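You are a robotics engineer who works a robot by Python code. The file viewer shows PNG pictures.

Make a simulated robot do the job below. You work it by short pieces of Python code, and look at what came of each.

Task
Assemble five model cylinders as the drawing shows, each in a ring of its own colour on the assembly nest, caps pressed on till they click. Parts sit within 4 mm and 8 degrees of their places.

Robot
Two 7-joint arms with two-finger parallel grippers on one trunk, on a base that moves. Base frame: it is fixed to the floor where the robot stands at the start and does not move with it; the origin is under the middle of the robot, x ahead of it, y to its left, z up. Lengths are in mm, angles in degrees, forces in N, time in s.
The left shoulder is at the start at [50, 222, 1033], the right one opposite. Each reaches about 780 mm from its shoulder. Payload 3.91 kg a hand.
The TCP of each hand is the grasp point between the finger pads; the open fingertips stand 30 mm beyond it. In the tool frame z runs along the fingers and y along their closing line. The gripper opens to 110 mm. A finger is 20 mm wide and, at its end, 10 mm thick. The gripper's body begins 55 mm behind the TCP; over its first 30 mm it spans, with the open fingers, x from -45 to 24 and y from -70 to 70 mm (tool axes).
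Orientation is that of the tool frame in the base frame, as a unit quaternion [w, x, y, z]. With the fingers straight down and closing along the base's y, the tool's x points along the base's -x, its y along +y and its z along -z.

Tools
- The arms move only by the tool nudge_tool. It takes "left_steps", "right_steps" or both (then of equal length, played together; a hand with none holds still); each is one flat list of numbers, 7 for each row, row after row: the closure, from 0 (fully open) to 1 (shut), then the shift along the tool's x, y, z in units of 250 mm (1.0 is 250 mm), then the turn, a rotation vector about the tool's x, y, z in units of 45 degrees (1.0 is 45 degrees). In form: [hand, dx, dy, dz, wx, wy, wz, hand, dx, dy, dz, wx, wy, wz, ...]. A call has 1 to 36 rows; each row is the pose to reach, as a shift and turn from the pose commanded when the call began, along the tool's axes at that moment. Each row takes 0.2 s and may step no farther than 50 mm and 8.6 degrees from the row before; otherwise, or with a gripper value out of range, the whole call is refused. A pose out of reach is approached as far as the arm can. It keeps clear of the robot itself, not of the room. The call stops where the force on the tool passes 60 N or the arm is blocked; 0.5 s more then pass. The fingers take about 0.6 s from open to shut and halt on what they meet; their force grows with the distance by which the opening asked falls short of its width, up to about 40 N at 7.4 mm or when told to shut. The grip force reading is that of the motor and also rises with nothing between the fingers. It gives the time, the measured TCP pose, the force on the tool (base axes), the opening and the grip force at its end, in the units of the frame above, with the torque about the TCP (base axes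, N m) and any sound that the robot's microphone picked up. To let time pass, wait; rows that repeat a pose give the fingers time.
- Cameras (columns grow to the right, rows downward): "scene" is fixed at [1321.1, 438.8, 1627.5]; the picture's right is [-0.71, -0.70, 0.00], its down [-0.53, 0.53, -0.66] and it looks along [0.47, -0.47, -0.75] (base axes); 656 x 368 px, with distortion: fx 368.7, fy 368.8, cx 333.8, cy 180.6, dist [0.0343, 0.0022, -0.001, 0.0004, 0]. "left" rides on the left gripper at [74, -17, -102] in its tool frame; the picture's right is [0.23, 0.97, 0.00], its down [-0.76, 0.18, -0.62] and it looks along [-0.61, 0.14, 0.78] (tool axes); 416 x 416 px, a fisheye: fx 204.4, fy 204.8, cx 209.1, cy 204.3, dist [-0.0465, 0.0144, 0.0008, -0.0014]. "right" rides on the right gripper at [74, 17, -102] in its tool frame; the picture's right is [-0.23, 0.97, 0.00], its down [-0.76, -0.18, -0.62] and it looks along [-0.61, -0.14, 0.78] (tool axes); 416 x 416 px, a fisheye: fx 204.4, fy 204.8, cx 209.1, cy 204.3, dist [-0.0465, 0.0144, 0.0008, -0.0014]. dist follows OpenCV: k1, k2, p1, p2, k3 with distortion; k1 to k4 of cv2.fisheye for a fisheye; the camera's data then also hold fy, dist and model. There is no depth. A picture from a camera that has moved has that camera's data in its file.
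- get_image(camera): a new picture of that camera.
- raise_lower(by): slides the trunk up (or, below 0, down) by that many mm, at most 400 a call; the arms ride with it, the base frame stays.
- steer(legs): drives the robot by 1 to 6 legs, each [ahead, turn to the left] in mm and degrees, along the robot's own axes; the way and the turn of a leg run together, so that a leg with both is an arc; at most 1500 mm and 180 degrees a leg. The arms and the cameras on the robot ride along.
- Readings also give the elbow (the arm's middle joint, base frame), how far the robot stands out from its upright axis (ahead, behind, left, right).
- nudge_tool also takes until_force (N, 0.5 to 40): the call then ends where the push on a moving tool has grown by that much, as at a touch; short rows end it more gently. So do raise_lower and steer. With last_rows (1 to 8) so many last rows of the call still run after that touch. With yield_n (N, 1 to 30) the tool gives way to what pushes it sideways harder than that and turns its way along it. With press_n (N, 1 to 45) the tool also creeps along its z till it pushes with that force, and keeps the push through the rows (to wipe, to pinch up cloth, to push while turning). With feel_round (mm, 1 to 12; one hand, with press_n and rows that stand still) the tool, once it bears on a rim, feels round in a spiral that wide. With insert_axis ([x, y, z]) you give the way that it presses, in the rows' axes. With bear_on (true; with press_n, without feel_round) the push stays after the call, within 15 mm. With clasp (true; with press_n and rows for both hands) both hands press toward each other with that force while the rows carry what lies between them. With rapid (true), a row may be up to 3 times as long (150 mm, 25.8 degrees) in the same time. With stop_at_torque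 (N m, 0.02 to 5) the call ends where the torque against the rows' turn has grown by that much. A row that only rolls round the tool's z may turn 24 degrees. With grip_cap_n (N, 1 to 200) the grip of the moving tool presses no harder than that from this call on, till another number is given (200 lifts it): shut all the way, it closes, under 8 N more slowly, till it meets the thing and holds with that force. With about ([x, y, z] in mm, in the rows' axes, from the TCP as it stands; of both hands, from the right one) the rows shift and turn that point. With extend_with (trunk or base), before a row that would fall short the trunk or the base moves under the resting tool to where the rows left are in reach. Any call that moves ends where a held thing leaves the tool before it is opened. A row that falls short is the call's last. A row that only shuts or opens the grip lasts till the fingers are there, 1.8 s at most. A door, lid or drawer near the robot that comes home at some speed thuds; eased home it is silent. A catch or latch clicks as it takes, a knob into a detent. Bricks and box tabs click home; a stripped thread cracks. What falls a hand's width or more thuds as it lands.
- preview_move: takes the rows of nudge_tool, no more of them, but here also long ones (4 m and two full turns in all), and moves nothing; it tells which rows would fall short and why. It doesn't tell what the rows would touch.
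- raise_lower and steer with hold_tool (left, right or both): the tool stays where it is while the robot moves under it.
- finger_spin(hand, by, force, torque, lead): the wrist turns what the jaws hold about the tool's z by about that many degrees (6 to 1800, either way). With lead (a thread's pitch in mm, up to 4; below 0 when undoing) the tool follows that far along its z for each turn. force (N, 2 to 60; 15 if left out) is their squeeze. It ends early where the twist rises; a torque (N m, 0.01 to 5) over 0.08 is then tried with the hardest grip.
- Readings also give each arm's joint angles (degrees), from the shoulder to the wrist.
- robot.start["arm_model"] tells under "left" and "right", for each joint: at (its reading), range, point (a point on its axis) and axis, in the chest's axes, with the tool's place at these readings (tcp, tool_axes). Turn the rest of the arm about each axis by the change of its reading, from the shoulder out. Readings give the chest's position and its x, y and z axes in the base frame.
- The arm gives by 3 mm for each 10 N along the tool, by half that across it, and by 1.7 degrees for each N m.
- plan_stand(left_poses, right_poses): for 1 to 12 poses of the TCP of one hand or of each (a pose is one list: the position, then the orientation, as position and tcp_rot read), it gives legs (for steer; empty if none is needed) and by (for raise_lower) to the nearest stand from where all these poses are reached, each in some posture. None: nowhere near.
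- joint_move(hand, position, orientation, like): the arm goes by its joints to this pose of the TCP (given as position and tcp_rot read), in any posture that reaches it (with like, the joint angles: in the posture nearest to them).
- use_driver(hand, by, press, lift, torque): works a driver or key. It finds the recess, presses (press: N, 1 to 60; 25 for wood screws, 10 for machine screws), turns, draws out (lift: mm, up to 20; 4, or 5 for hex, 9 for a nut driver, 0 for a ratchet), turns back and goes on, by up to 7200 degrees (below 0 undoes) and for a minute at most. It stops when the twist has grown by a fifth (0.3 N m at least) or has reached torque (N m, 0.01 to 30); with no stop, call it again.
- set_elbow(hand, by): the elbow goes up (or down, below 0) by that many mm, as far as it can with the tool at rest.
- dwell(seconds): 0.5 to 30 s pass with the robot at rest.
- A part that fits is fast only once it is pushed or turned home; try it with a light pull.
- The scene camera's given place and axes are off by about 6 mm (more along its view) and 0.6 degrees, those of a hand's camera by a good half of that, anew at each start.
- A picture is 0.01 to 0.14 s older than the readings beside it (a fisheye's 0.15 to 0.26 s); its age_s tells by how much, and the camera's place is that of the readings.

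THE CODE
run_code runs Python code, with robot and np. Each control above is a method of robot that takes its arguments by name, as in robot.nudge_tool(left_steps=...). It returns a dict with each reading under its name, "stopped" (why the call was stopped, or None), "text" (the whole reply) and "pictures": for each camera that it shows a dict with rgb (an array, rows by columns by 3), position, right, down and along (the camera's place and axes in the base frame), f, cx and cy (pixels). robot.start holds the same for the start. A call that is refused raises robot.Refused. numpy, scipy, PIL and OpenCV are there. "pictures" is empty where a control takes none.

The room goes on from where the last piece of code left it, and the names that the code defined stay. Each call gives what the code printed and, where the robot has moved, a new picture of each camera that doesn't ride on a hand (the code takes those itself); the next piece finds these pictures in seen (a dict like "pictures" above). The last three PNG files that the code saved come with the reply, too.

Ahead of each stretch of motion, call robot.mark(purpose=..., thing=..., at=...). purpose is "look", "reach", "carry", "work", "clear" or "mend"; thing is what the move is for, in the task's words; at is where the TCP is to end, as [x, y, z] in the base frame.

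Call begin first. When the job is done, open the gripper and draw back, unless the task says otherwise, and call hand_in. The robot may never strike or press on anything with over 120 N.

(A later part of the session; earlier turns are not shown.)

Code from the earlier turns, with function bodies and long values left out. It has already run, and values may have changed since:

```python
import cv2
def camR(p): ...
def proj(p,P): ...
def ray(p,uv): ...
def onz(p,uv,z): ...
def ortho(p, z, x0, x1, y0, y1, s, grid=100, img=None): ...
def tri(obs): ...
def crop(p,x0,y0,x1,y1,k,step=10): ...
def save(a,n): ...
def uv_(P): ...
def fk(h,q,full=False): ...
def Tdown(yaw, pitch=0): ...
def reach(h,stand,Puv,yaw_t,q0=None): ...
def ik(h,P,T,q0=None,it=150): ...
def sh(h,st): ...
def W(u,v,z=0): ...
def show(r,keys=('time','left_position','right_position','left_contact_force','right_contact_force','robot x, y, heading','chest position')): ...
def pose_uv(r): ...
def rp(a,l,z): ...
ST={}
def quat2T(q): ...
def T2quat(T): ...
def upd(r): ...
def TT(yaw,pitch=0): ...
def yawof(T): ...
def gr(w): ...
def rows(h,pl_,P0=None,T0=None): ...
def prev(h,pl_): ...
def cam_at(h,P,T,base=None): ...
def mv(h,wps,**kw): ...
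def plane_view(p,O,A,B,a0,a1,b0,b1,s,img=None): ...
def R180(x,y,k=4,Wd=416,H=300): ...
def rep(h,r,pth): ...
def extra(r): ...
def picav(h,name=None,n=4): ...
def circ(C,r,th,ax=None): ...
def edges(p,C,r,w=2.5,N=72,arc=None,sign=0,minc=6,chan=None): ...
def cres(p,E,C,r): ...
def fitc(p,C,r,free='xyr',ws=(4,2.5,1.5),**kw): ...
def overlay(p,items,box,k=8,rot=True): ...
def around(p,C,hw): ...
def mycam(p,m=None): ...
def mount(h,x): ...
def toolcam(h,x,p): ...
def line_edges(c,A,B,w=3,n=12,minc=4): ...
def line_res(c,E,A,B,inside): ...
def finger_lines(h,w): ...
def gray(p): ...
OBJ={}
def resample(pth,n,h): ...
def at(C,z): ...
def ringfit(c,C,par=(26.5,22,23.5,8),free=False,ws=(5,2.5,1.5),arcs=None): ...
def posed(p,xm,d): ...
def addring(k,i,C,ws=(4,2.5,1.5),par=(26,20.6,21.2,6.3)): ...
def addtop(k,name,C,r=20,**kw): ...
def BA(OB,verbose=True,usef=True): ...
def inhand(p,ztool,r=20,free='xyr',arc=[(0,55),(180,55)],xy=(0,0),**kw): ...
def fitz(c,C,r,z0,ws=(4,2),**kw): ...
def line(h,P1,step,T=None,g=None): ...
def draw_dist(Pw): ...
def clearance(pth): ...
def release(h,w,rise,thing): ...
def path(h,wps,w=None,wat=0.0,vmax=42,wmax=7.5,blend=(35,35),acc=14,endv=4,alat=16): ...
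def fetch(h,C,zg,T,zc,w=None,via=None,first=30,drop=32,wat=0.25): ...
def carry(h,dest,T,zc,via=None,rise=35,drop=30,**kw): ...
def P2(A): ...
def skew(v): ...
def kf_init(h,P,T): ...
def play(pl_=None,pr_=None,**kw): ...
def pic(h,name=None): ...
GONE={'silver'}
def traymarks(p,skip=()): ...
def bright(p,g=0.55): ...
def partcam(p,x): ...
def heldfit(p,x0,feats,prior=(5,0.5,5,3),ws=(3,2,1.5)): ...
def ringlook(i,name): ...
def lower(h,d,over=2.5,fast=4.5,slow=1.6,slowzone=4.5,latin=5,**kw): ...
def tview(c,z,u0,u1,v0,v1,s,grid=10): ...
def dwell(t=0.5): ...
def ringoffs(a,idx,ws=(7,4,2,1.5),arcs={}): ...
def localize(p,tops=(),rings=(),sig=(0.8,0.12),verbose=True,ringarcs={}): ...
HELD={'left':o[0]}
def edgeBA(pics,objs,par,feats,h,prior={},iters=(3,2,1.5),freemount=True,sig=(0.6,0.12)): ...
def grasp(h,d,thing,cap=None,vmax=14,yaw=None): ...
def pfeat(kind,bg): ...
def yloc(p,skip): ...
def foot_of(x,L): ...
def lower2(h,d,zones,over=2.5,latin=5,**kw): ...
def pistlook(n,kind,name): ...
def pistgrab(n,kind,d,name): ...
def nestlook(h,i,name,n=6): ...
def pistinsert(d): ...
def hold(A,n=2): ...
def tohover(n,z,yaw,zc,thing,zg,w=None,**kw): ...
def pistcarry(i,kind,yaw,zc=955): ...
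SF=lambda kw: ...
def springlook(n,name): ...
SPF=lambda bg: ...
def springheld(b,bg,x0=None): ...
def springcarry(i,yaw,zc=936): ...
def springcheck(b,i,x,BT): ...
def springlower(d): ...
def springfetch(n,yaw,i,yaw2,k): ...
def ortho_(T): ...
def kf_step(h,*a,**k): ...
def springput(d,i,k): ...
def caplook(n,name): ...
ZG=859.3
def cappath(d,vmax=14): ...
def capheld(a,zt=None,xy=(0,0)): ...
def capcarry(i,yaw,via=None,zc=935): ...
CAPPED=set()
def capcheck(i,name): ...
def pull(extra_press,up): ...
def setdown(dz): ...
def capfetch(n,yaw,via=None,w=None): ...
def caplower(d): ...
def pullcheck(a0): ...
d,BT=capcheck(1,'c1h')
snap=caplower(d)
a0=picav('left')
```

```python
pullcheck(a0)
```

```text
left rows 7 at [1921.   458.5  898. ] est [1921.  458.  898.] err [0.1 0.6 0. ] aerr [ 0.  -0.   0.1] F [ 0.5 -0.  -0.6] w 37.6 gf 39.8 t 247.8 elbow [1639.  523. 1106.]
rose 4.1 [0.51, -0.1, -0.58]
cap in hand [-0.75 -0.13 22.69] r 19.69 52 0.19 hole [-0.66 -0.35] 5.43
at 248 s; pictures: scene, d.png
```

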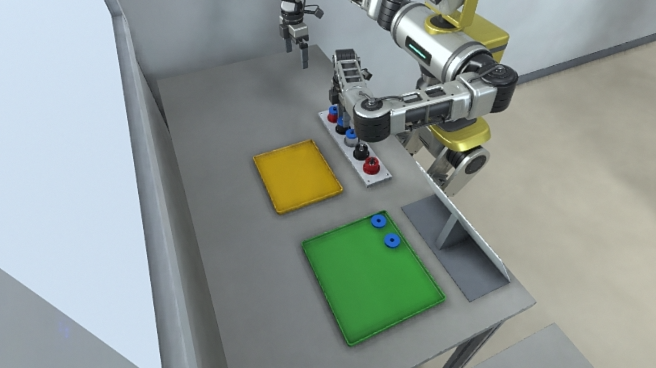

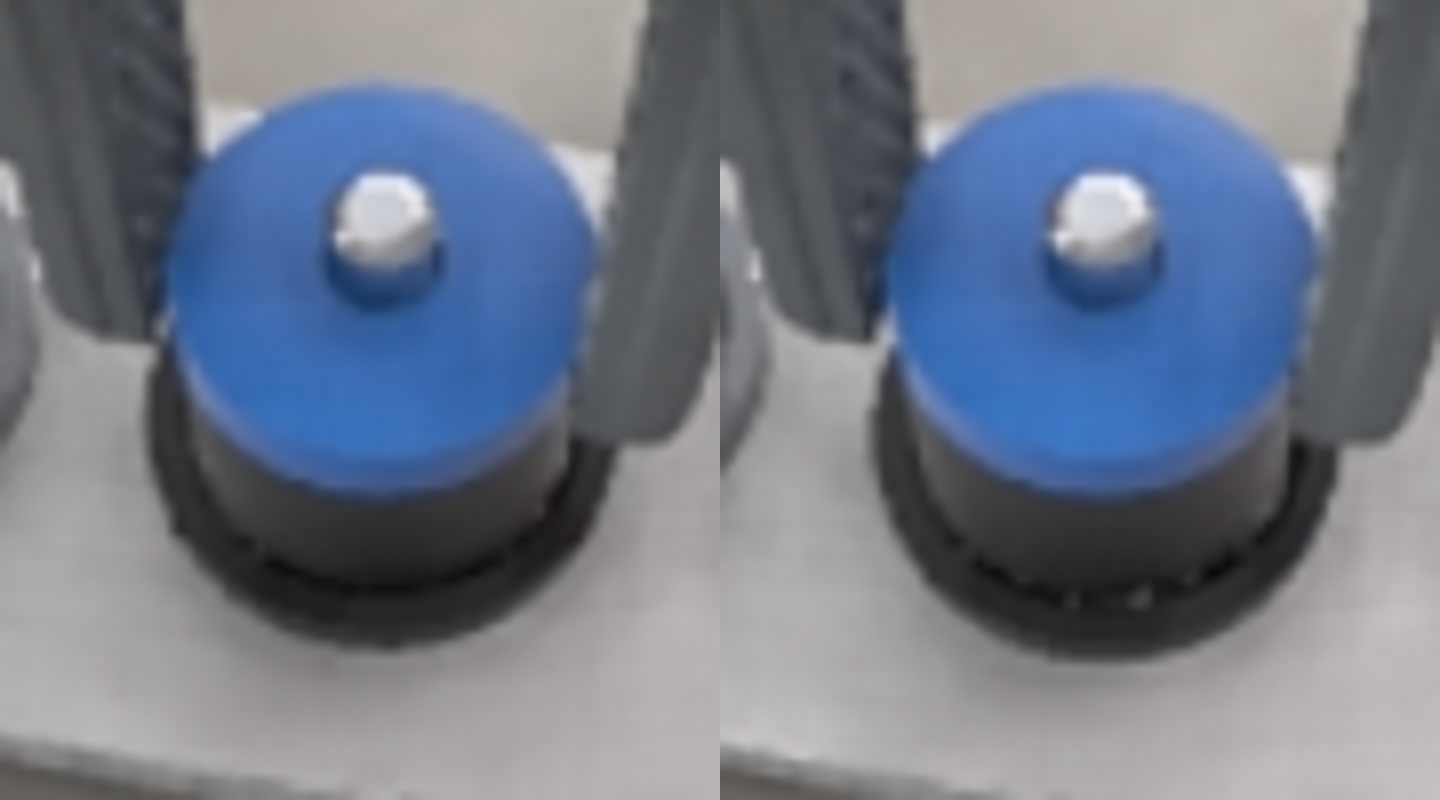

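```python
setdown(3.8)
release('left',54,21,'cap'); CAPPED.add(1)
a=picav('left','r1done'); save(overlay(bright(a,0.8),[],(0,100,416,330),3),'a.png')
def fmargin(C,yaw,w,fwd,side=0):
    c=uv_(C)[0][:2]; f=np.array([np.cos(np.radians(yaw)),np.sin(np.radians(yaw))]); s=np.array([f[1],-f[0]])
    c=c+f*fwd+s*side; pts=np.array([c+s*sg*y+f*x for sg in (1,-1) for y in (w/2,w/2+10) for x in (-10,10)])
    return round(WALL[0]-pts[:,0].max(),1), round(pts[:,1].min()-WALL[1],1)
WALL=[1568.5,505]
for n in ('cap1','cap0'):
    for yaw in (110,120,125,130,135,140,150):
        Th=TT(yaw); 
        cl=[clearance([(at(OBJ[n],z)+W(np.cos(np.radians(yaw)),np.sin(np.radians(yaw)))*4,Th,0)])[0] for z in (ZG,886,910,928)]
        print(n,yaw,cl,[fmargin(OBJ[n],yaw,w,f) for w,f in ((48,0),(48,4),(44,0),(44,4),(44,6))])
```

```text
left rows 3 at [1920.6  459.   893.3] est [1921.   458.   893.6] err [-0.3  1.  -0.3] aerr [0.1 0.1 0.1] F [-0.3  0.3  2.7] w 37.6 gf 39.9 t 248.7 elbow [1638.  527. 1106.]
left rows 3 at [1919.5  456.7  915.1] est [1920.8  457.8  914.7] err [-1.5 -1.3  0.5] aerr [0.1 0.1 0.1] F [-0.4 -0.  -0.5] w 53.7 gf 0.0 t 250.0 elbow [1640.  528. 1114.]
cap1 110 [np.float64(8.0), np.float64(-2.0), np.float64(5.0), np.float64(18.0)] [(np.float64(53.8), np.float64(9.6)), (np.float64(55.2), np.float64(13.3)), (np.float64(55.7), np.float64(10.3)), (np.float64(57.1), np.float64(14.0)), (np.float64(57.8), np.float64(15.9))]
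cap1 120 [np.float64(16.0), np.float64(6.0), np.float64(12.0), np.float64(23.0)] [(np.float64(54.8), np.float64(4.9)), (np.float64(56.8), np.float64(8.4)), (np.float64(56.5), np.float64(5.9)), (np.float64(58.5), np.float64(9.4)), (np.float64(59.5), np.float64(11.1))]
cap1 125 [np.float64(20.0), np.float64(11.0), np.float64(16.0), np.float64(27.0)] [(np.float64(55.6), np.float64(2.9)), (np.float64(57.9), np.float64(6.2)), (np.float64(57.3), np.float64(4.1)), (np.float64(59.5), np.float64(7.3)), (np.float64(60.7), np.float64(9.0))]
cap1 130 [np.float64(24.0), np.float64(16.0), np.float64(21.0), np.float64(31.0)] [(np.float64(56.7), np.float64(1.1)), (np.float64(59.3), np.float64(4.1)), (np.float64(58.3), np.float64(2.4)), (np.float64(60.8), np.float64(5.4)), (np.float64(62.1), np.float64(7.0))]
cap1 135 [np.float64(29.0), np.float64(22.0), np.float64(26.0), np.float64(35.0)] [(np.float64(58.1), np.float64(-0.5)), (np.float64(60.9), np.float64(2.3)), (np.float64(59.5), np.float64(0.9)), (np.float64(62.3), np.float64(3.7)), (np.float64(63.7), np.float64(5.1))]
cap1 140 [np.float64(30.0), np.float64(28.0), np.float64(31.0), np.float64(36.0)] [(np.float64(59.7), np.float64(-1.9)), (np.float64(62.7), np.float64(0.7)), (np.float64(61.0), np.float64(-0.3)), (np.float64(64.0), np.float64(2.2)), (np.float64(65.6), np.float64(3.5))]
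cap1 150 [np.float64(34.0), np.float64(33.0), np.float64(32.0), np.float64(33.0)] [(np.float64(63.5), np.float64(-3.8)), (np.float64(67.0), np.float64(-1.8)), (np.float64(64.5), np.float64(-2.1)), (np.float64(68.0), np.float64(-0.1)), (np.float64(69.7), np.float64(0.9))]
cap0 110 [np.float64(12.0), np.float64(3.0), np.float64(9.0), np.float64(21.0)] [(np.float64(-12.9), np.float64(10.9)), (np.float64(-11.5), np.float64(14.6)), (np.float64(-11.0), np.float64(11.6)), (np.float64(-9.6), np.float64(15.3)), (np.float64(-8.9), np.float64(17.2))]
cap0 120 [np.float64(23.0), np.float64(16.0), np.float64(21.0), np.float64(30.0)] [(np.float64(-11.9), np.float64(6.2)), (np.float64(-9.9), np.float64(9.7)), (np.float64(-10.2), np.float64(7.2)), (np.float64(-8.2), np.float64(10.7)), (np.float64(-7.2), np.float64(12.4))]
cap0 125 [np.float64(29.0), np.float64(22.0), np.float64(27.0), np.float64(36.0)] [(np.float64(-11.1), np.float64(4.2)), (np.float64(-8.8), np.float64(7.5)), (np.float64(-9.4), np.float64(5.4)), (np.float64(-7.2), np.float64(8.6)), (np.float64(-6.0), np.float64(10.3))]
cap0 130 [np.float64(36.0), np.float64(29.0), np.float64(33.0), np.float64(41.0)] [(np.float64(-10.0), np.float64(2.4)), (np.float64(-7.4), np.float64(5.4)), (np.float64(-8.4), np.float64(3.7)), (np.float64(-5.9), np.float64(6.7)), (np.float64(-4.6), np.float64(8.3))]
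cap0 135 [np.float64(41.0), np.float64(36.0), np.float64(38.0), np.float64(39.0)] [(np.float64(-8.6), np.float64(0.8)), (np.float64(-5.8), np.float64(3.6)), (np.float64(-7.2), np.float64(2.2)), (np.float64(-4.4), np.float64(5.0)), (np.float64(-3.0), np.float64(6.4))]
cap0 140 [np.float64(39.0), np.float64(37.0), np.float64(36.0), np.float64(37.0)] [(np.float64(-7.0), np.float64(-0.6)), (np.float64(-4.0), np.float64(2.0)), (np.float64(-5.7), np.float64(1.0)), (np.float64(-2.7), np.float64(3.5)), (np.float64(-1.1), np.float64(4.8))]
cap0 150 [np.float64(36.0), np.float64(34.0), np.float64(33.0), np.float64(34.0)] [(np.float64(-3.2), np.float64(-2.5)), (np.float64(0.3), np.float64(-0.5)), (np.float64(-2.2), np.float64(-0.8)), (np.float64(1.3), np.float64(1.2)), (np.float64(3.0), np.float64(2.2))]
at 250 s; pictures: scene, a.png
```

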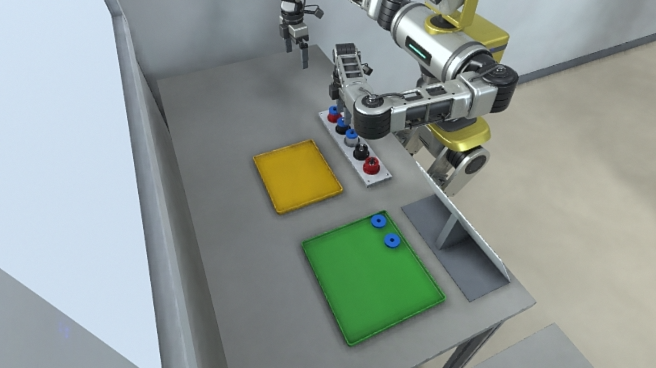

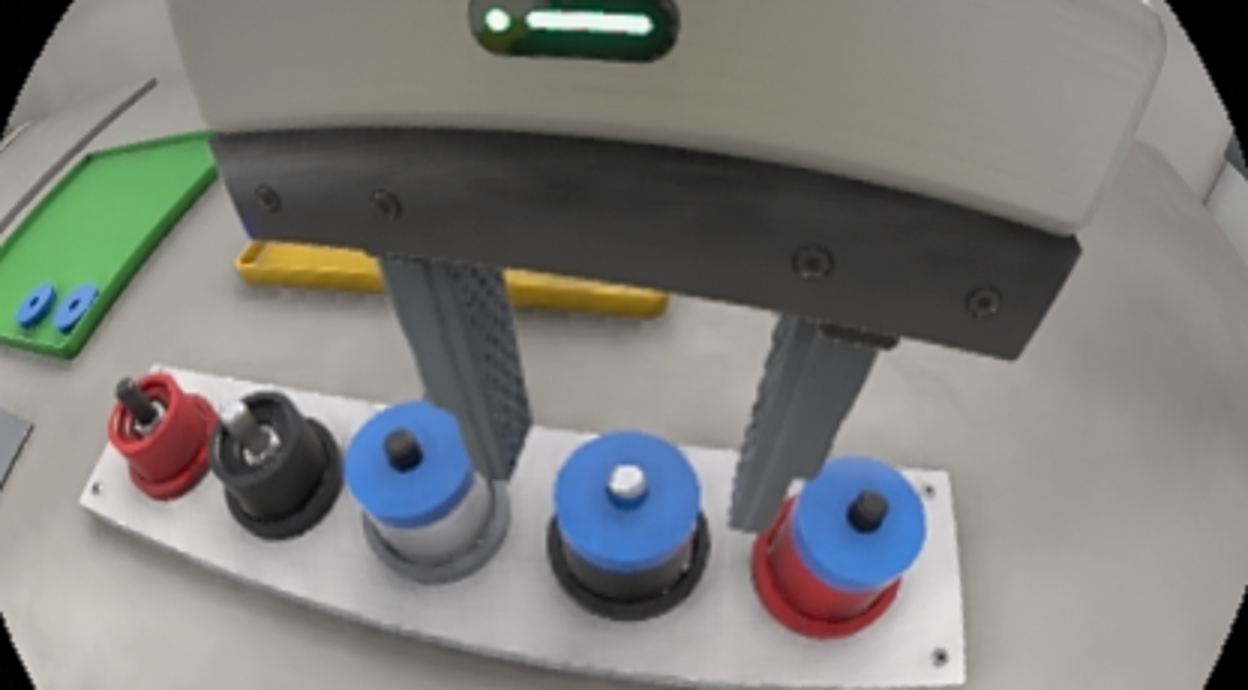

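```python
def fw(yaw): return W(np.cos(np.radians(yaw)),np.sin(np.radians(yaw)))-W(0,0)
print(fw(132), W(0,0))
yaw=132
A=fetch('left',OBJ['cap1']+W(-0.5,0)+4*fw(yaw),884,TT(yaw),928,w=47,via=[(W(1620,552,928),TT(yaw))],drop=30); print(len(A),clearance(A)); P2(A)
play(hold(A),preview=True)
```

```text
[-0.36  0.93  0.  ] [0. 0. 0.]
15 [274. 251. 216. 181. 147. 115.  86.  62.  48.  47.  40.  30.  23.  19.  19.]
[[1909, 461, 919], [1885, 469, 924], [1848, 481, 928], [1809, 493, 928], [1769, 505, 928], [1730, 518, 928], [1690, 530, 928], [1650, 540, 928], [1609, 546, 928], [1568, 547, 928], [1528, 544, 927], [1497, 541, 922], [1479, 539, 909], [1476, 539, 893], [1476, 539, 884]]
every row is in reach
at 250 s; pictures: scene
```

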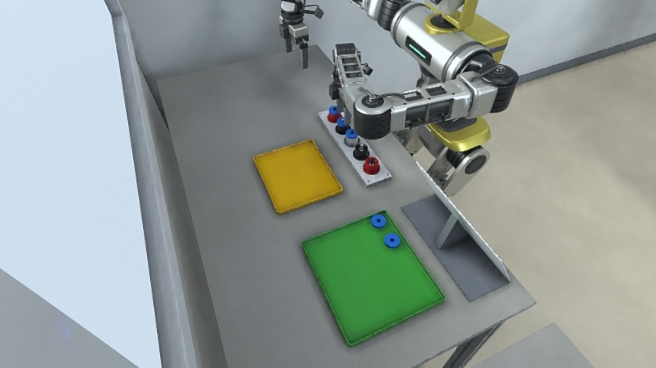

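```python
robot.mark(purpose='reach',thing='cap',at=at(A[-1][0],ZG).round().tolist())
r=play(hold(A))
a,C1=caplook('cap1','cap1h'); c=mycam(a)
C0,r0,E,e=fitc(c,OBJ['cap0'],19.85,'xy'); print('cap1',uv_(C1)[0],'cap0',uv_(C0)[0],len(E),round(e,2))
save(overlay(bright(a,0.9),[E],(0,0,416,416),2),'a.png')
save(tview(bright(c,0.8),834.5,1430,1600,485,595,0.15),'c.png')
```

```text
left rows 17 at [1476.5  538.3  882.6] est [1476.1  538.6  883.6] err [ 0.4 -0.3 -1.4] aerr [ 0.1 -0.1 -0.1] F [-0.2  0.5 -0.3] w 46.7 gf 0.1 t 253.5 elbow [1303.  312. 1119.]
cap off map [-0.3 -1.8  0. ] r 19.88 72 0.14 hole [ 0.1 -0.1  0. ] 5.38 flange foot 829.1
cap1 [1479.   533.9  835.9] cap0 [1545.5  535.4  835.9] 72 0.1
at 254 s; pictures: scene, b.png, a.png, c.png
```

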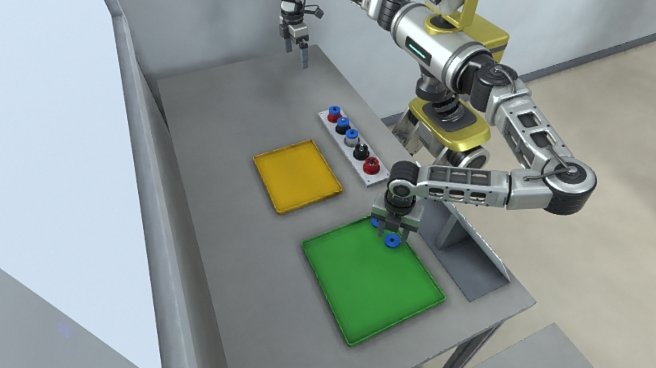

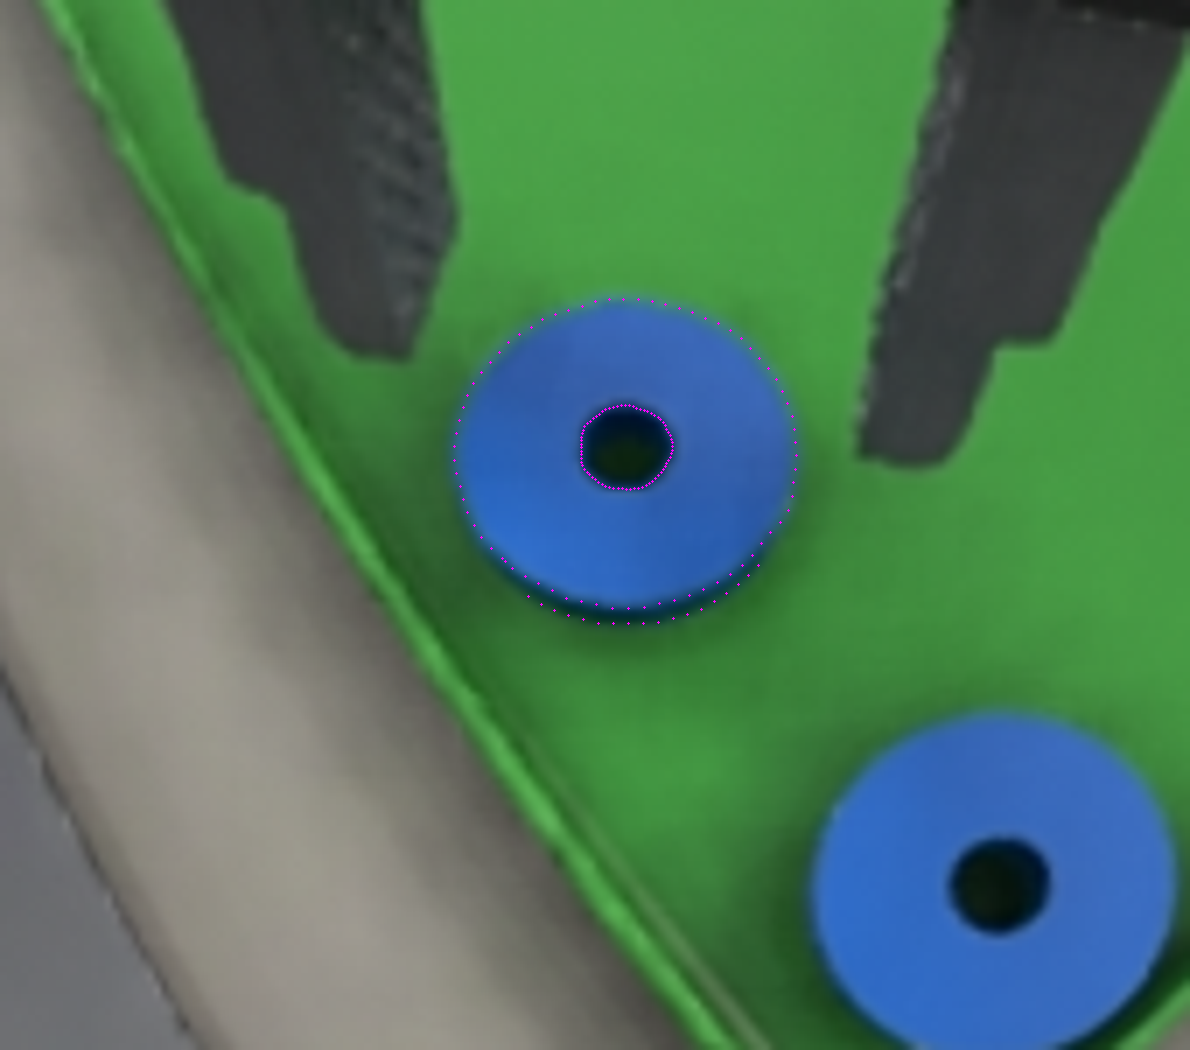

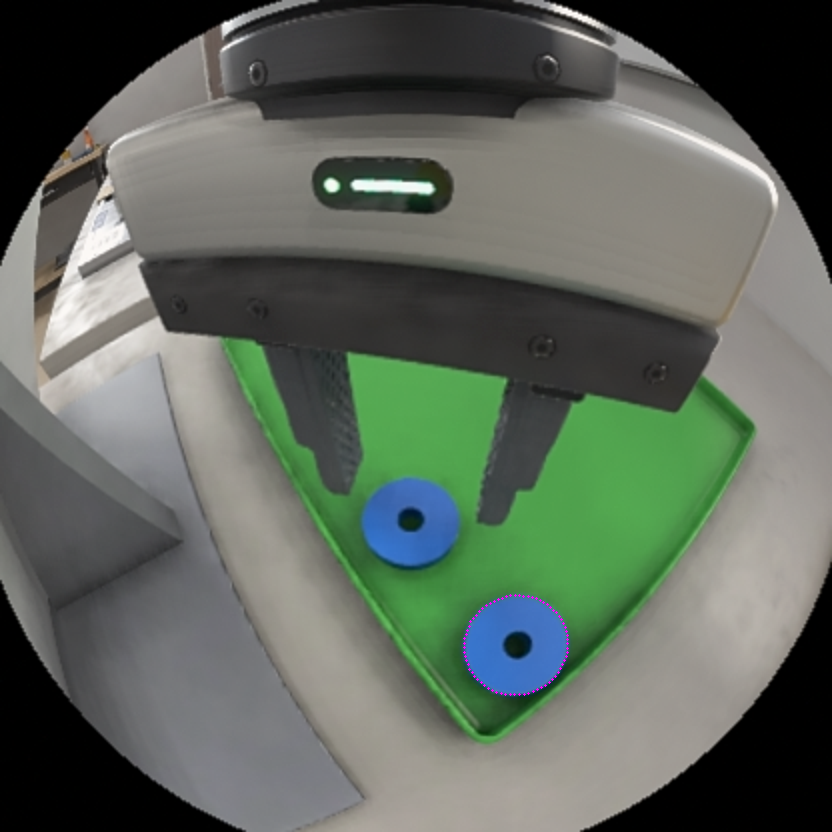

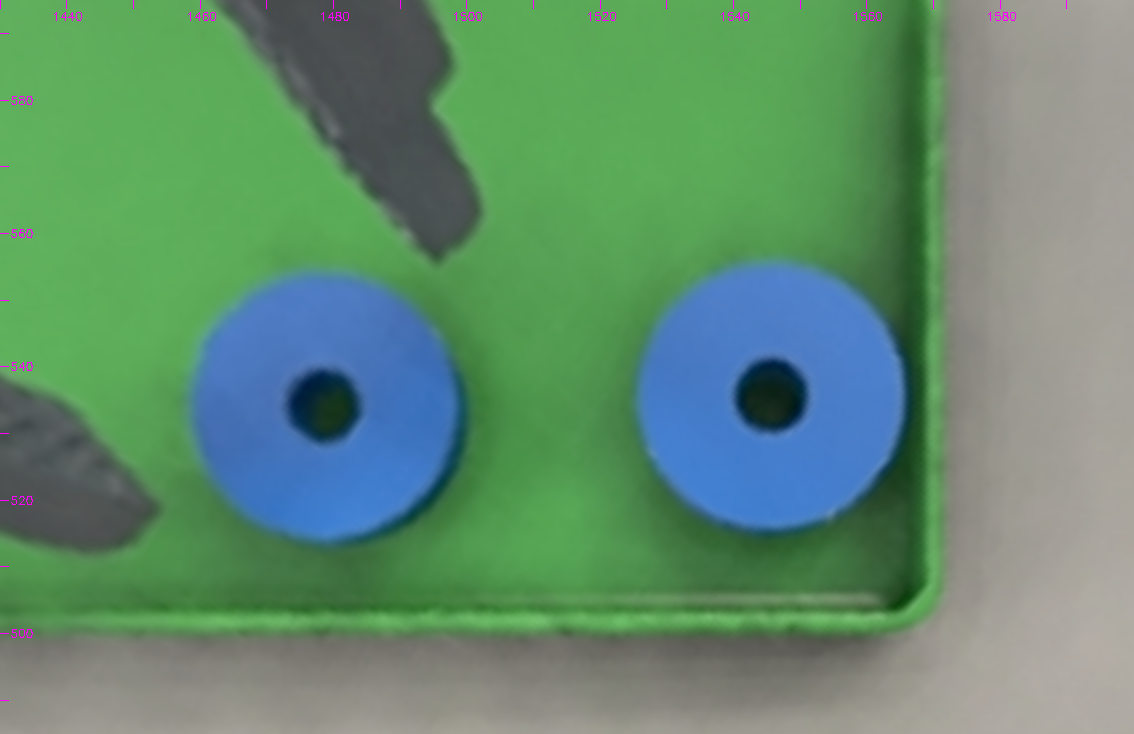

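```python
CAP0=C0.copy(); CAP1=C1.copy(); WALL=[1568.5,503.3]
d=C1+4*fw(132)-a['P']; d[2]=ZG-ST['left']['P'][2]; print(uv_(d), uv_(a['P']), fmargin(C1,132,46.7,4))
A=cappath(d); A+=[(A[-1][0],A[-1][1],1.0)]*2
r=play(A); print(r['stopped']); assert 36.5<r['left_grip_width']<40.5; GONE.add('cap1')
a=picav('left','cap1b'); o,Es=capheld(a,xy=(4,0)); HELD['left']=o
save(overlay(a,Es,(130,90,300,230),5),'b.png')
```

```text
[[ -0.   -1.6 -24.3]] [[1476.3  538.4  883.1]] (np.float64(60.7), np.float64(3.8))
left rows 5 at [1477.2  537.1  858.3] est [1476.2  537.   859.1] err [ 1.1  0.1 -1. ] aerr [ 0.1 -0.  -0.1] F [ 0.2 -0.7 -0.5] w 38.7 gf 40.7 t 255.2 elbow [1306.  313. 1118.]
None
cap in hand [ 3.88 -0.19 22.8 ] r 19.75 52 0.16 hole [ 3.84 -0.21] 5.38
at 255 s; pictures: scene, b.png
```

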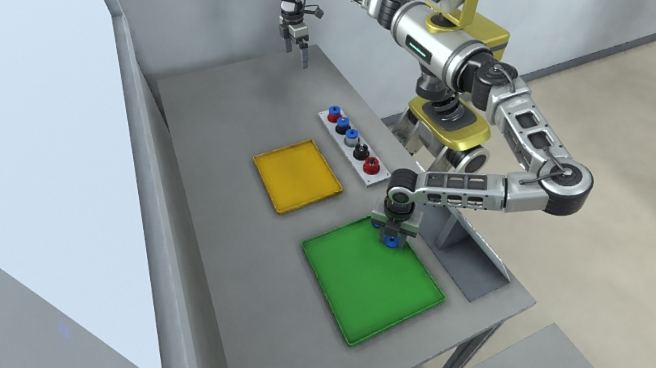

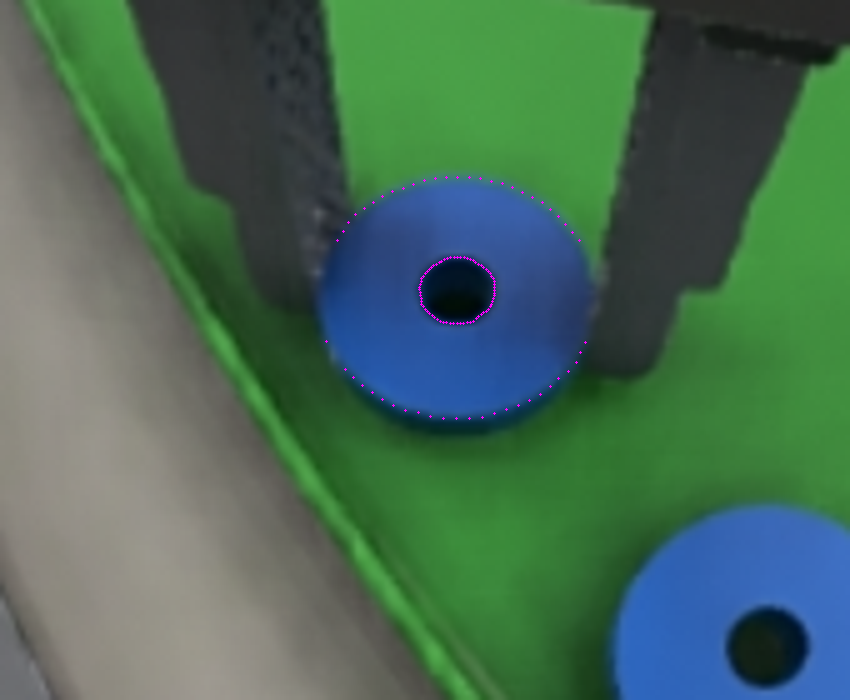

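```python
capcarry(3,108,via=[(W(1625,545,935),TT(130))])
d,BT=capcheck(3,'c3h')
```

```text
[ 19.  18.  26.  34.  41.  41.  45.  66.  93. 113. 133. 147. 152.]
left rows 15 at [1789.7  465.2  922. ] est [1788.2  464.8  921.9] err [1.6 0.5 0.1] aerr [-0.2  0.2 -0.1] F [0.5 0.2 0.6] w 38.7 gf 39.6 t 258.3 elbow [1505.  515. 1115.]
  loc 4 dP [-0.3 -0.2  1. ] dR [ 0.01  0.05 -0.07] res [-0.  -0.1  0.  -0.  -0.1 -0.   0.1  0.1]
  cap 1 [-1.3 -0.4] 66 0.15
  cap 2 [-0.2 -0.1] 68 0.19
  barrel 3 [ 0.2 -0.1] 27 0.28
  barrel 4 [ 1.2 -1.2] 54 0.21
cap in hand [ 3.94 -0.22 22.8 ] r 19.61 52 0.16 hole [ 3.82 -0.18] 5.28
to go [ -0.4  -0.1 -28. ] by map [ -0.6  -0.  -28. ]
at 258 s; pictures: scene, a.png
```

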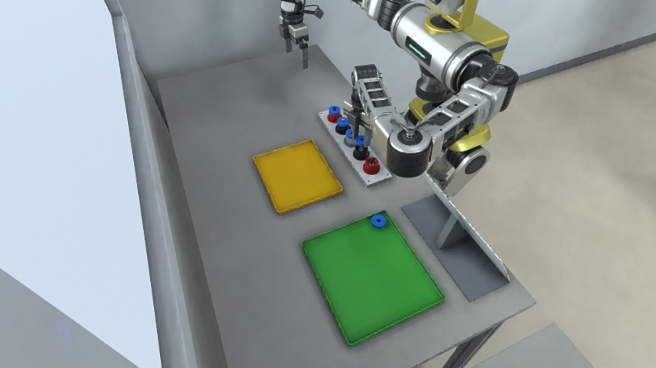

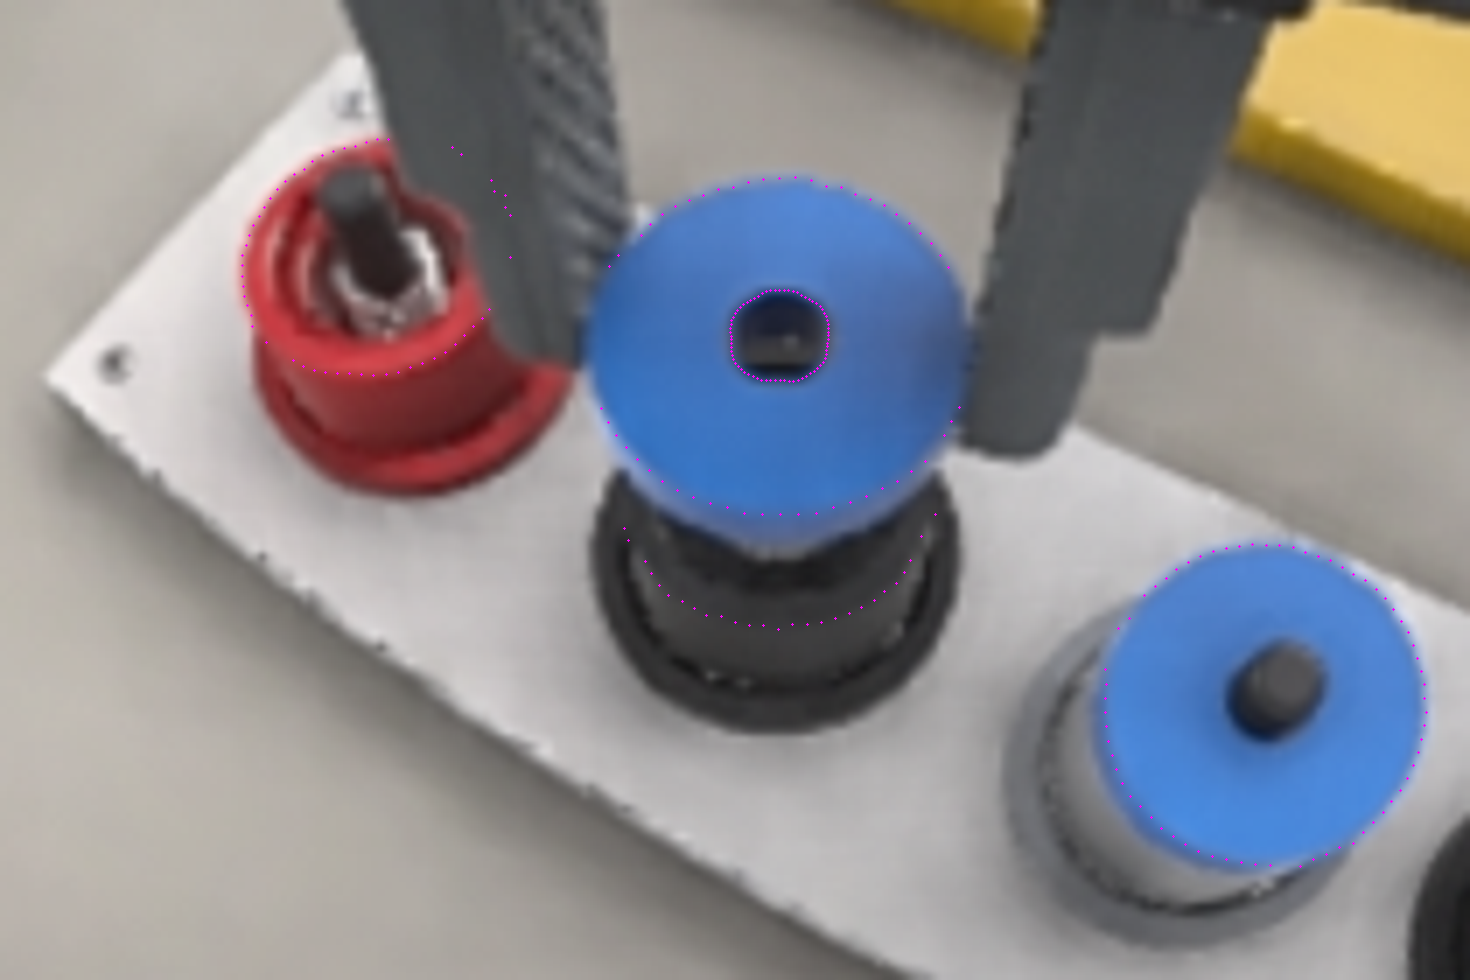

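```python
snap=caplower(d); print(snap)
a0=picav('left'); capheld(a0,HELD['left'][2],HELD['left'][:2]); save(overlay(bright(a0,0.8),[],(110,80,320,220),5),'a.png')
```

```text
left rows 14 at [1788.1  463.2  896.2] est [1787.9  464.5  896.2] err [ 0.2 -1.5  4.8] aerr [-0.2  0.1 -0.1] F [ 0.  -0.4  1. ] w 38.7 gf 40.1 t 261.9 elbow [1504.  513. 1101.]
['heard: snap', "stopped in row 14 (left hand): the force on the tool changed by as much as was asked; the commanded pose now lies on the row's line, as far along as the tool got"]
went 25.8 seated at 28.0 cap top 873.4
True
cap in hand [ 4.   -0.15 22.8 ] r 19.59 51 0.2 hole [ 3.74 -0.08] 5.73
at 262 s; pictures: scene, a.png
```

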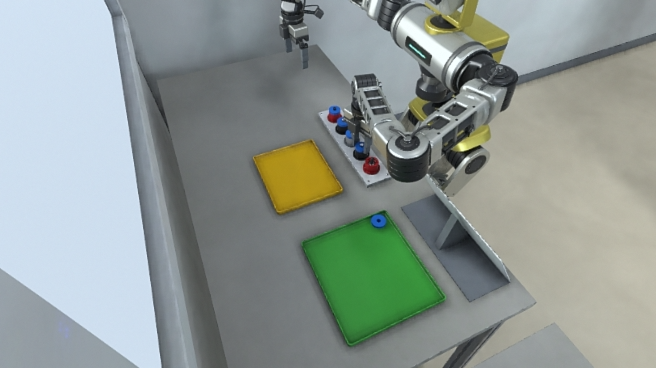

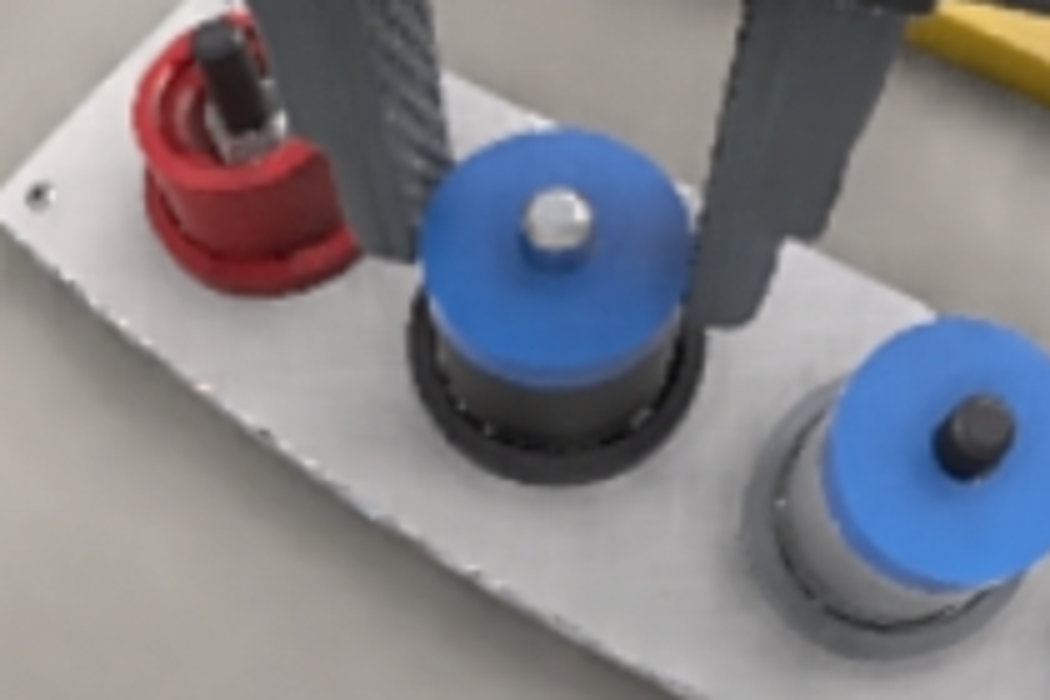

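```python
print(r['text'][:0]); pullcheck(a0)
```

```text
left rows 7 at [1787.1  464.9  900.5] est [1787.9  464.5  900.4] err [-0.7  0.4  0.2] aerr [-0.3 -0.  -0.1] F [ 2.1 -1.8 -1.4] w 38.7 gf 39.6 t 263.3 elbow [1507.  517. 1103.]
rose 4.3 [1.06, -1.77, -1.53]
cap in hand [ 3.97 -0.18 22.8 ] r 19.58 50 0.18 hole [ 3.49 -0.1 ] 5.78
at 263 s; pictures: scene, d.png
```

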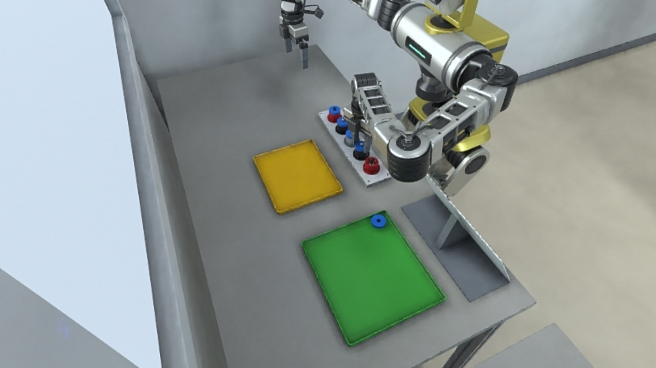

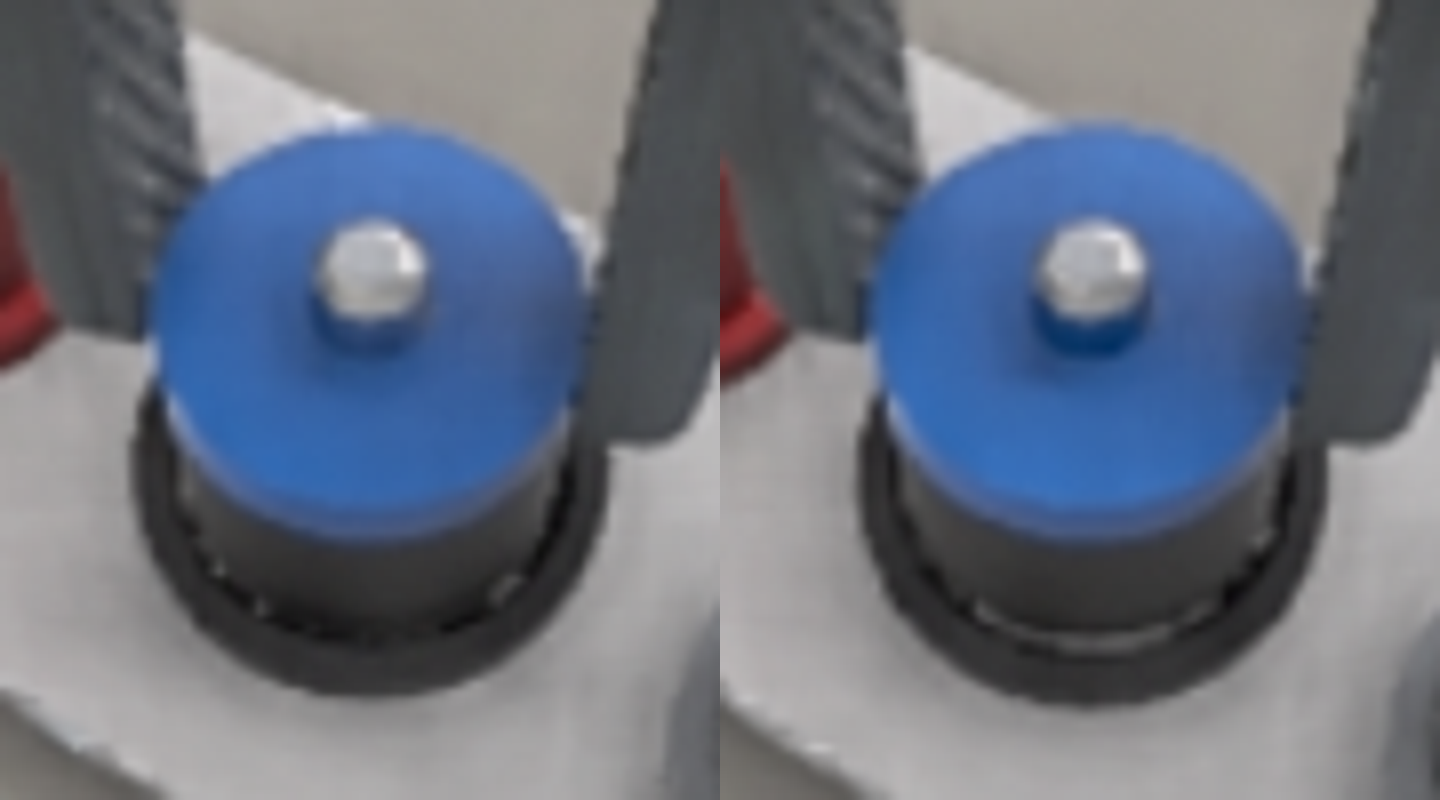

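```python
setdown(5.8)
release('left',52,21,'cap'); CAPPED.add(3)
a=picav('left','r3done'); save(overlay(bright(a,0.8),[],(40,100,416,330),3),'a.png')
for yaw in (144,146,148,150,152,154):
    print(yaw,[(w,f,fmargin(CAP0,yaw,w,f)) for w,f in ((44,4),(44,5),(44,6),(43.5,6))])
```

```text
left rows 4 at [1787.9  465.7  895.8] est [1787.9  464.5  894. ] err [0.  1.2 1.8] aerr [-0.3  0.1 -0.2] F [ 0.5 -2.5  5. ] w 38.7 gf 39.5 t 264.3 elbow [1504.  515. 1103.]
left rows 3 at [1787.4  464.7  915.4] est [1787.8  464.5  915.2] err [-0.4  0.2  0.4] aerr [-0.4  0.1 -0.2] F [-0.1 -0.  -0.3] w 51.6 gf 0.2 t 266.0 elbow [1503.  514. 1109.]
144 [(44, 4, (np.float64(-0.7), np.float64(2.7))), (44, 5, (np.float64(0.1), np.float64(3.3))), (44, 6, (np.float64(1.0), np.float64(3.9))), (43.5, 6, (np.float64(1.1), np.float64(4.1)))]
146 [(44, 4, (np.float64(0.1), np.float64(2.2))), (44, 5, (np.float64(1.0), np.float64(2.8))), (44, 6, (np.float64(1.8), np.float64(3.3))), (43.5, 6, (np.float64(1.9), np.float64(3.5)))]
148 [(44, 4, (np.float64(1.0), np.float64(1.8))), (44, 5, (np.float64(1.8), np.float64(2.3))), (44, 6, (np.float64(2.7), np.float64(2.8))), (43.5, 6, (np.float64(2.8), np.float64(3.1)))]
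150 [(44, 4, (np.float64(1.8), np.float64(1.4))), (44, 5, (np.float64(2.7), np.float64(1.9))), (44, 6, (np.float64(3.5), np.float64(2.4))), (43.5, 6, (np.float64(3.7), np.float64(2.6)))]
152 [(44, 4, (np.float64(2.7), np.float64(1.0))), (44, 5, (np.float64(3.6), np.float64(1.5))), (44, 6, (np.float64(4.4), np.float64(2.0))), (43.5, 6, (np.float64(4.6), np.float64(2.2)))]
154 [(44, 4, (np.float64(3.6), np.float64(0.7))), (44, 5, (np.float64(4.5), np.float64(1.1))), (44, 6, (np.float64(5.4), np.float64(1.6))), (43.5, 6, (np.float64(5.5), np.float64(1.8)))]
at 266 s; pictures: scene, a.png
```

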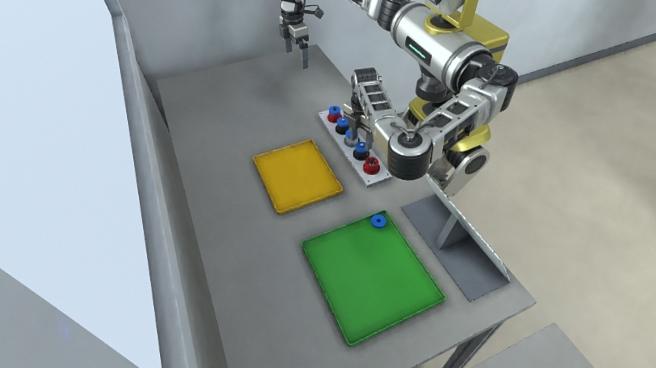

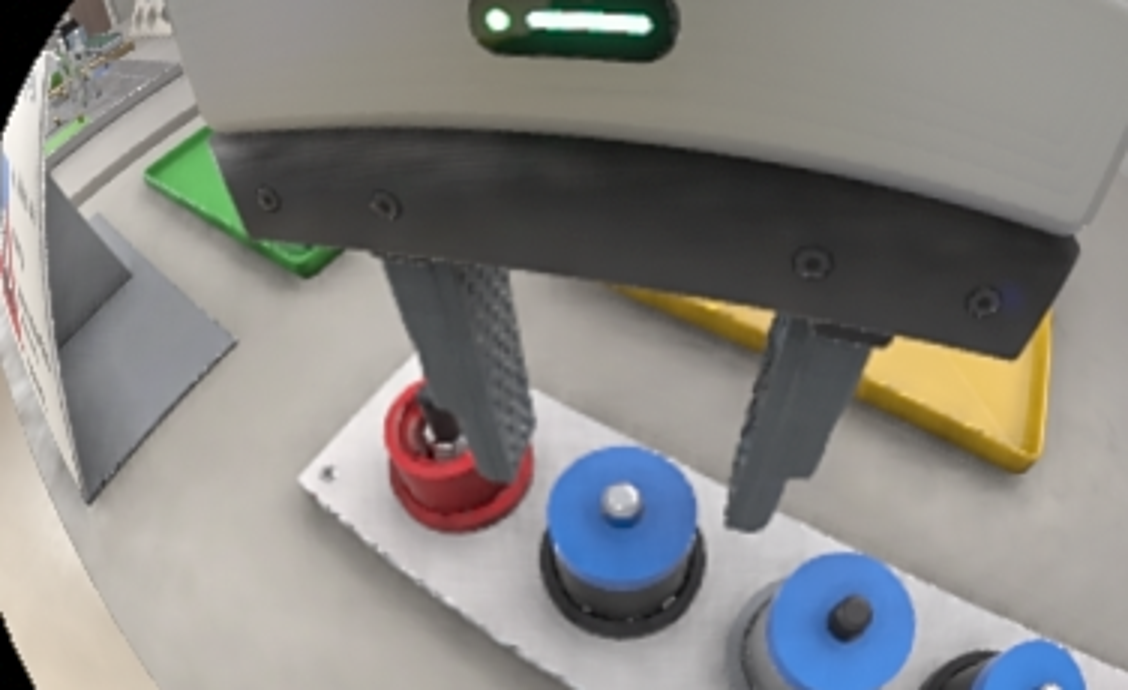

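```python
yaw=149
A=fetch('left',CAP0+5.5*fw(yaw),880,TT(yaw),928,w=44.3,via=[(W(1635,525,928),TT(yaw-4))],drop=28); print(len(A),clearance(A)); P2(A)
play(hold(A)+[(at(A[-1][0],ZG),A[-1][1],A[-1][2])],preview=True)
print(ST['left']['q'], [j['range'] for j in robot.start['arm_model']['left']['joints']] if 'joints' in robot.start['arm_model']['left'] else robot.start['arm_model']['left'])
```

```text
12 [142. 123.  98.  80.  66.  56.  34.  29.  34.  33.  34.  33.]
[[1777, 469, 919], [1754, 478, 925], [1726, 489, 928], [1702, 499, 928], [1677, 508, 928], [1649, 518, 928], [1611, 528, 928], [1576, 533, 928], [1552, 537, 921], [1541, 538, 906], [1541, 538, 888], [1541, 538, 880]]
every row is in reach
[86.1, 20.9, -92.6, 124.9, -94.9, 88.7, -58.1] {'at': [109.51, 44.15, -81.99, 111.47, -68.51, 104.37, -108.86], 'range': [[-66.0, 170.0], [-23.0, 147.0], [-147.0, 147.0], [2.0, 144.0], [-164.0, 164.0], [-115.0, 115.0], [-172.0, 172.0]], 'point': [[50.0, 157.8, 0.0], [50.0, 222.2, 0.0], [110.4, 284.4, 21.4], [263.4, 415.3, 78.5], [309.3, 338.6, 108.6], [370.9, 159.2, 157.3], [370.9, 159.2, 102.3]], 'axis': [[0.0, -1.0, 0.0], [-0.3339, 0.0, 0.9426], [-0.6764, -0.6965, -0.2396], [0.4221, -0.0999, -0.901], [-0.3142, 0.9162, -0.2488], [0.9459, 0.3245, 0.0006], [-0.0007, 0.0004, 1.0]], 'slides': [False, False, False, False, False, False, False], 'tcp': [371.0, 159.1, -32.7], 'tool_axes': [[-1.0, -0.0013, -0.0007], [-0.0013, 1.0, -0.0004], [0.0007, -0.0004, -1.0]]}
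at 266 s; pictures: scene
```

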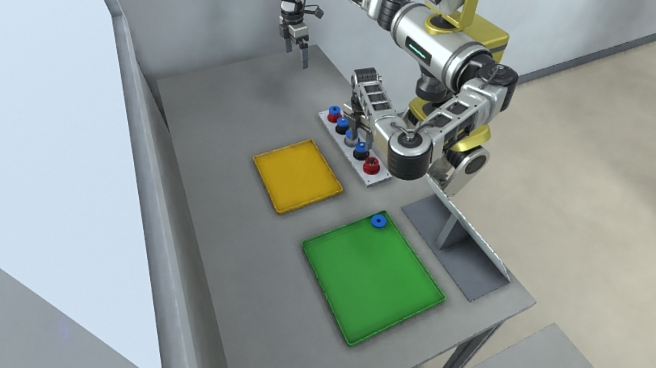

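```python
robot.mark(purpose='reach',thing='cap',at=at(A[-1][0],ZG).round().tolist())
r=play(hold(A))
OBJ['cap0']=CAP0
a,C1=caplook('cap0','cap0h'); c=mycam(a); print('cap0',uv_(C1)[0],'hand',uv_(a['P'])[0])
im=tview(bright(c,0.8),834.5,1490,1600,485,595,0.12)
def fpts(C,yaw,w,fwd,side=0):
    c=uv_(C)[0][:2]; f=np.array([np.cos(np.radians(yaw)),np.sin(np.radians(yaw))]); s=np.array([f[1],-f[0]]); c=c+f*fwd+s*side
    return [np.array([c+s*sg*y+f*x for y,x in ((w/2,-10),(w/2,10),(w/2+10,10),(w/2+10,-10))]) for sg in (1,-1)]
for q_ in fpts(C1,149,r['left_grip_width'],5.5):
    cv2.polylines(im,[np.c_[(q_[:,0]-1490)/0.12,(595-q_[:,1])/0.12].round().astype(np.int32)],True,(255,255,0),1)
save(im,'c.png')
```

```text
left rows 14 at [1540.7  538.2  879.3] est [1540.8  538.2  879.8] err [-0.1  0.  -0.7] aerr [ 0.   0.4 -0.2] F [-0.2 -0.2 -0.9] w 44.6 gf 0.0 t 268.8 elbow [1320.  359. 1114.]
cap off map [ 0.2 -0.3  0. ] r 19.92 70 0.16 hole [-0.1 -0.   0. ] 5.35 flange foot 825.4
cap0 [1545.7  535.   835.9] hand [1540.8  538.2  879.5]
at 269 s; pictures: scene, b.png, c.png
```

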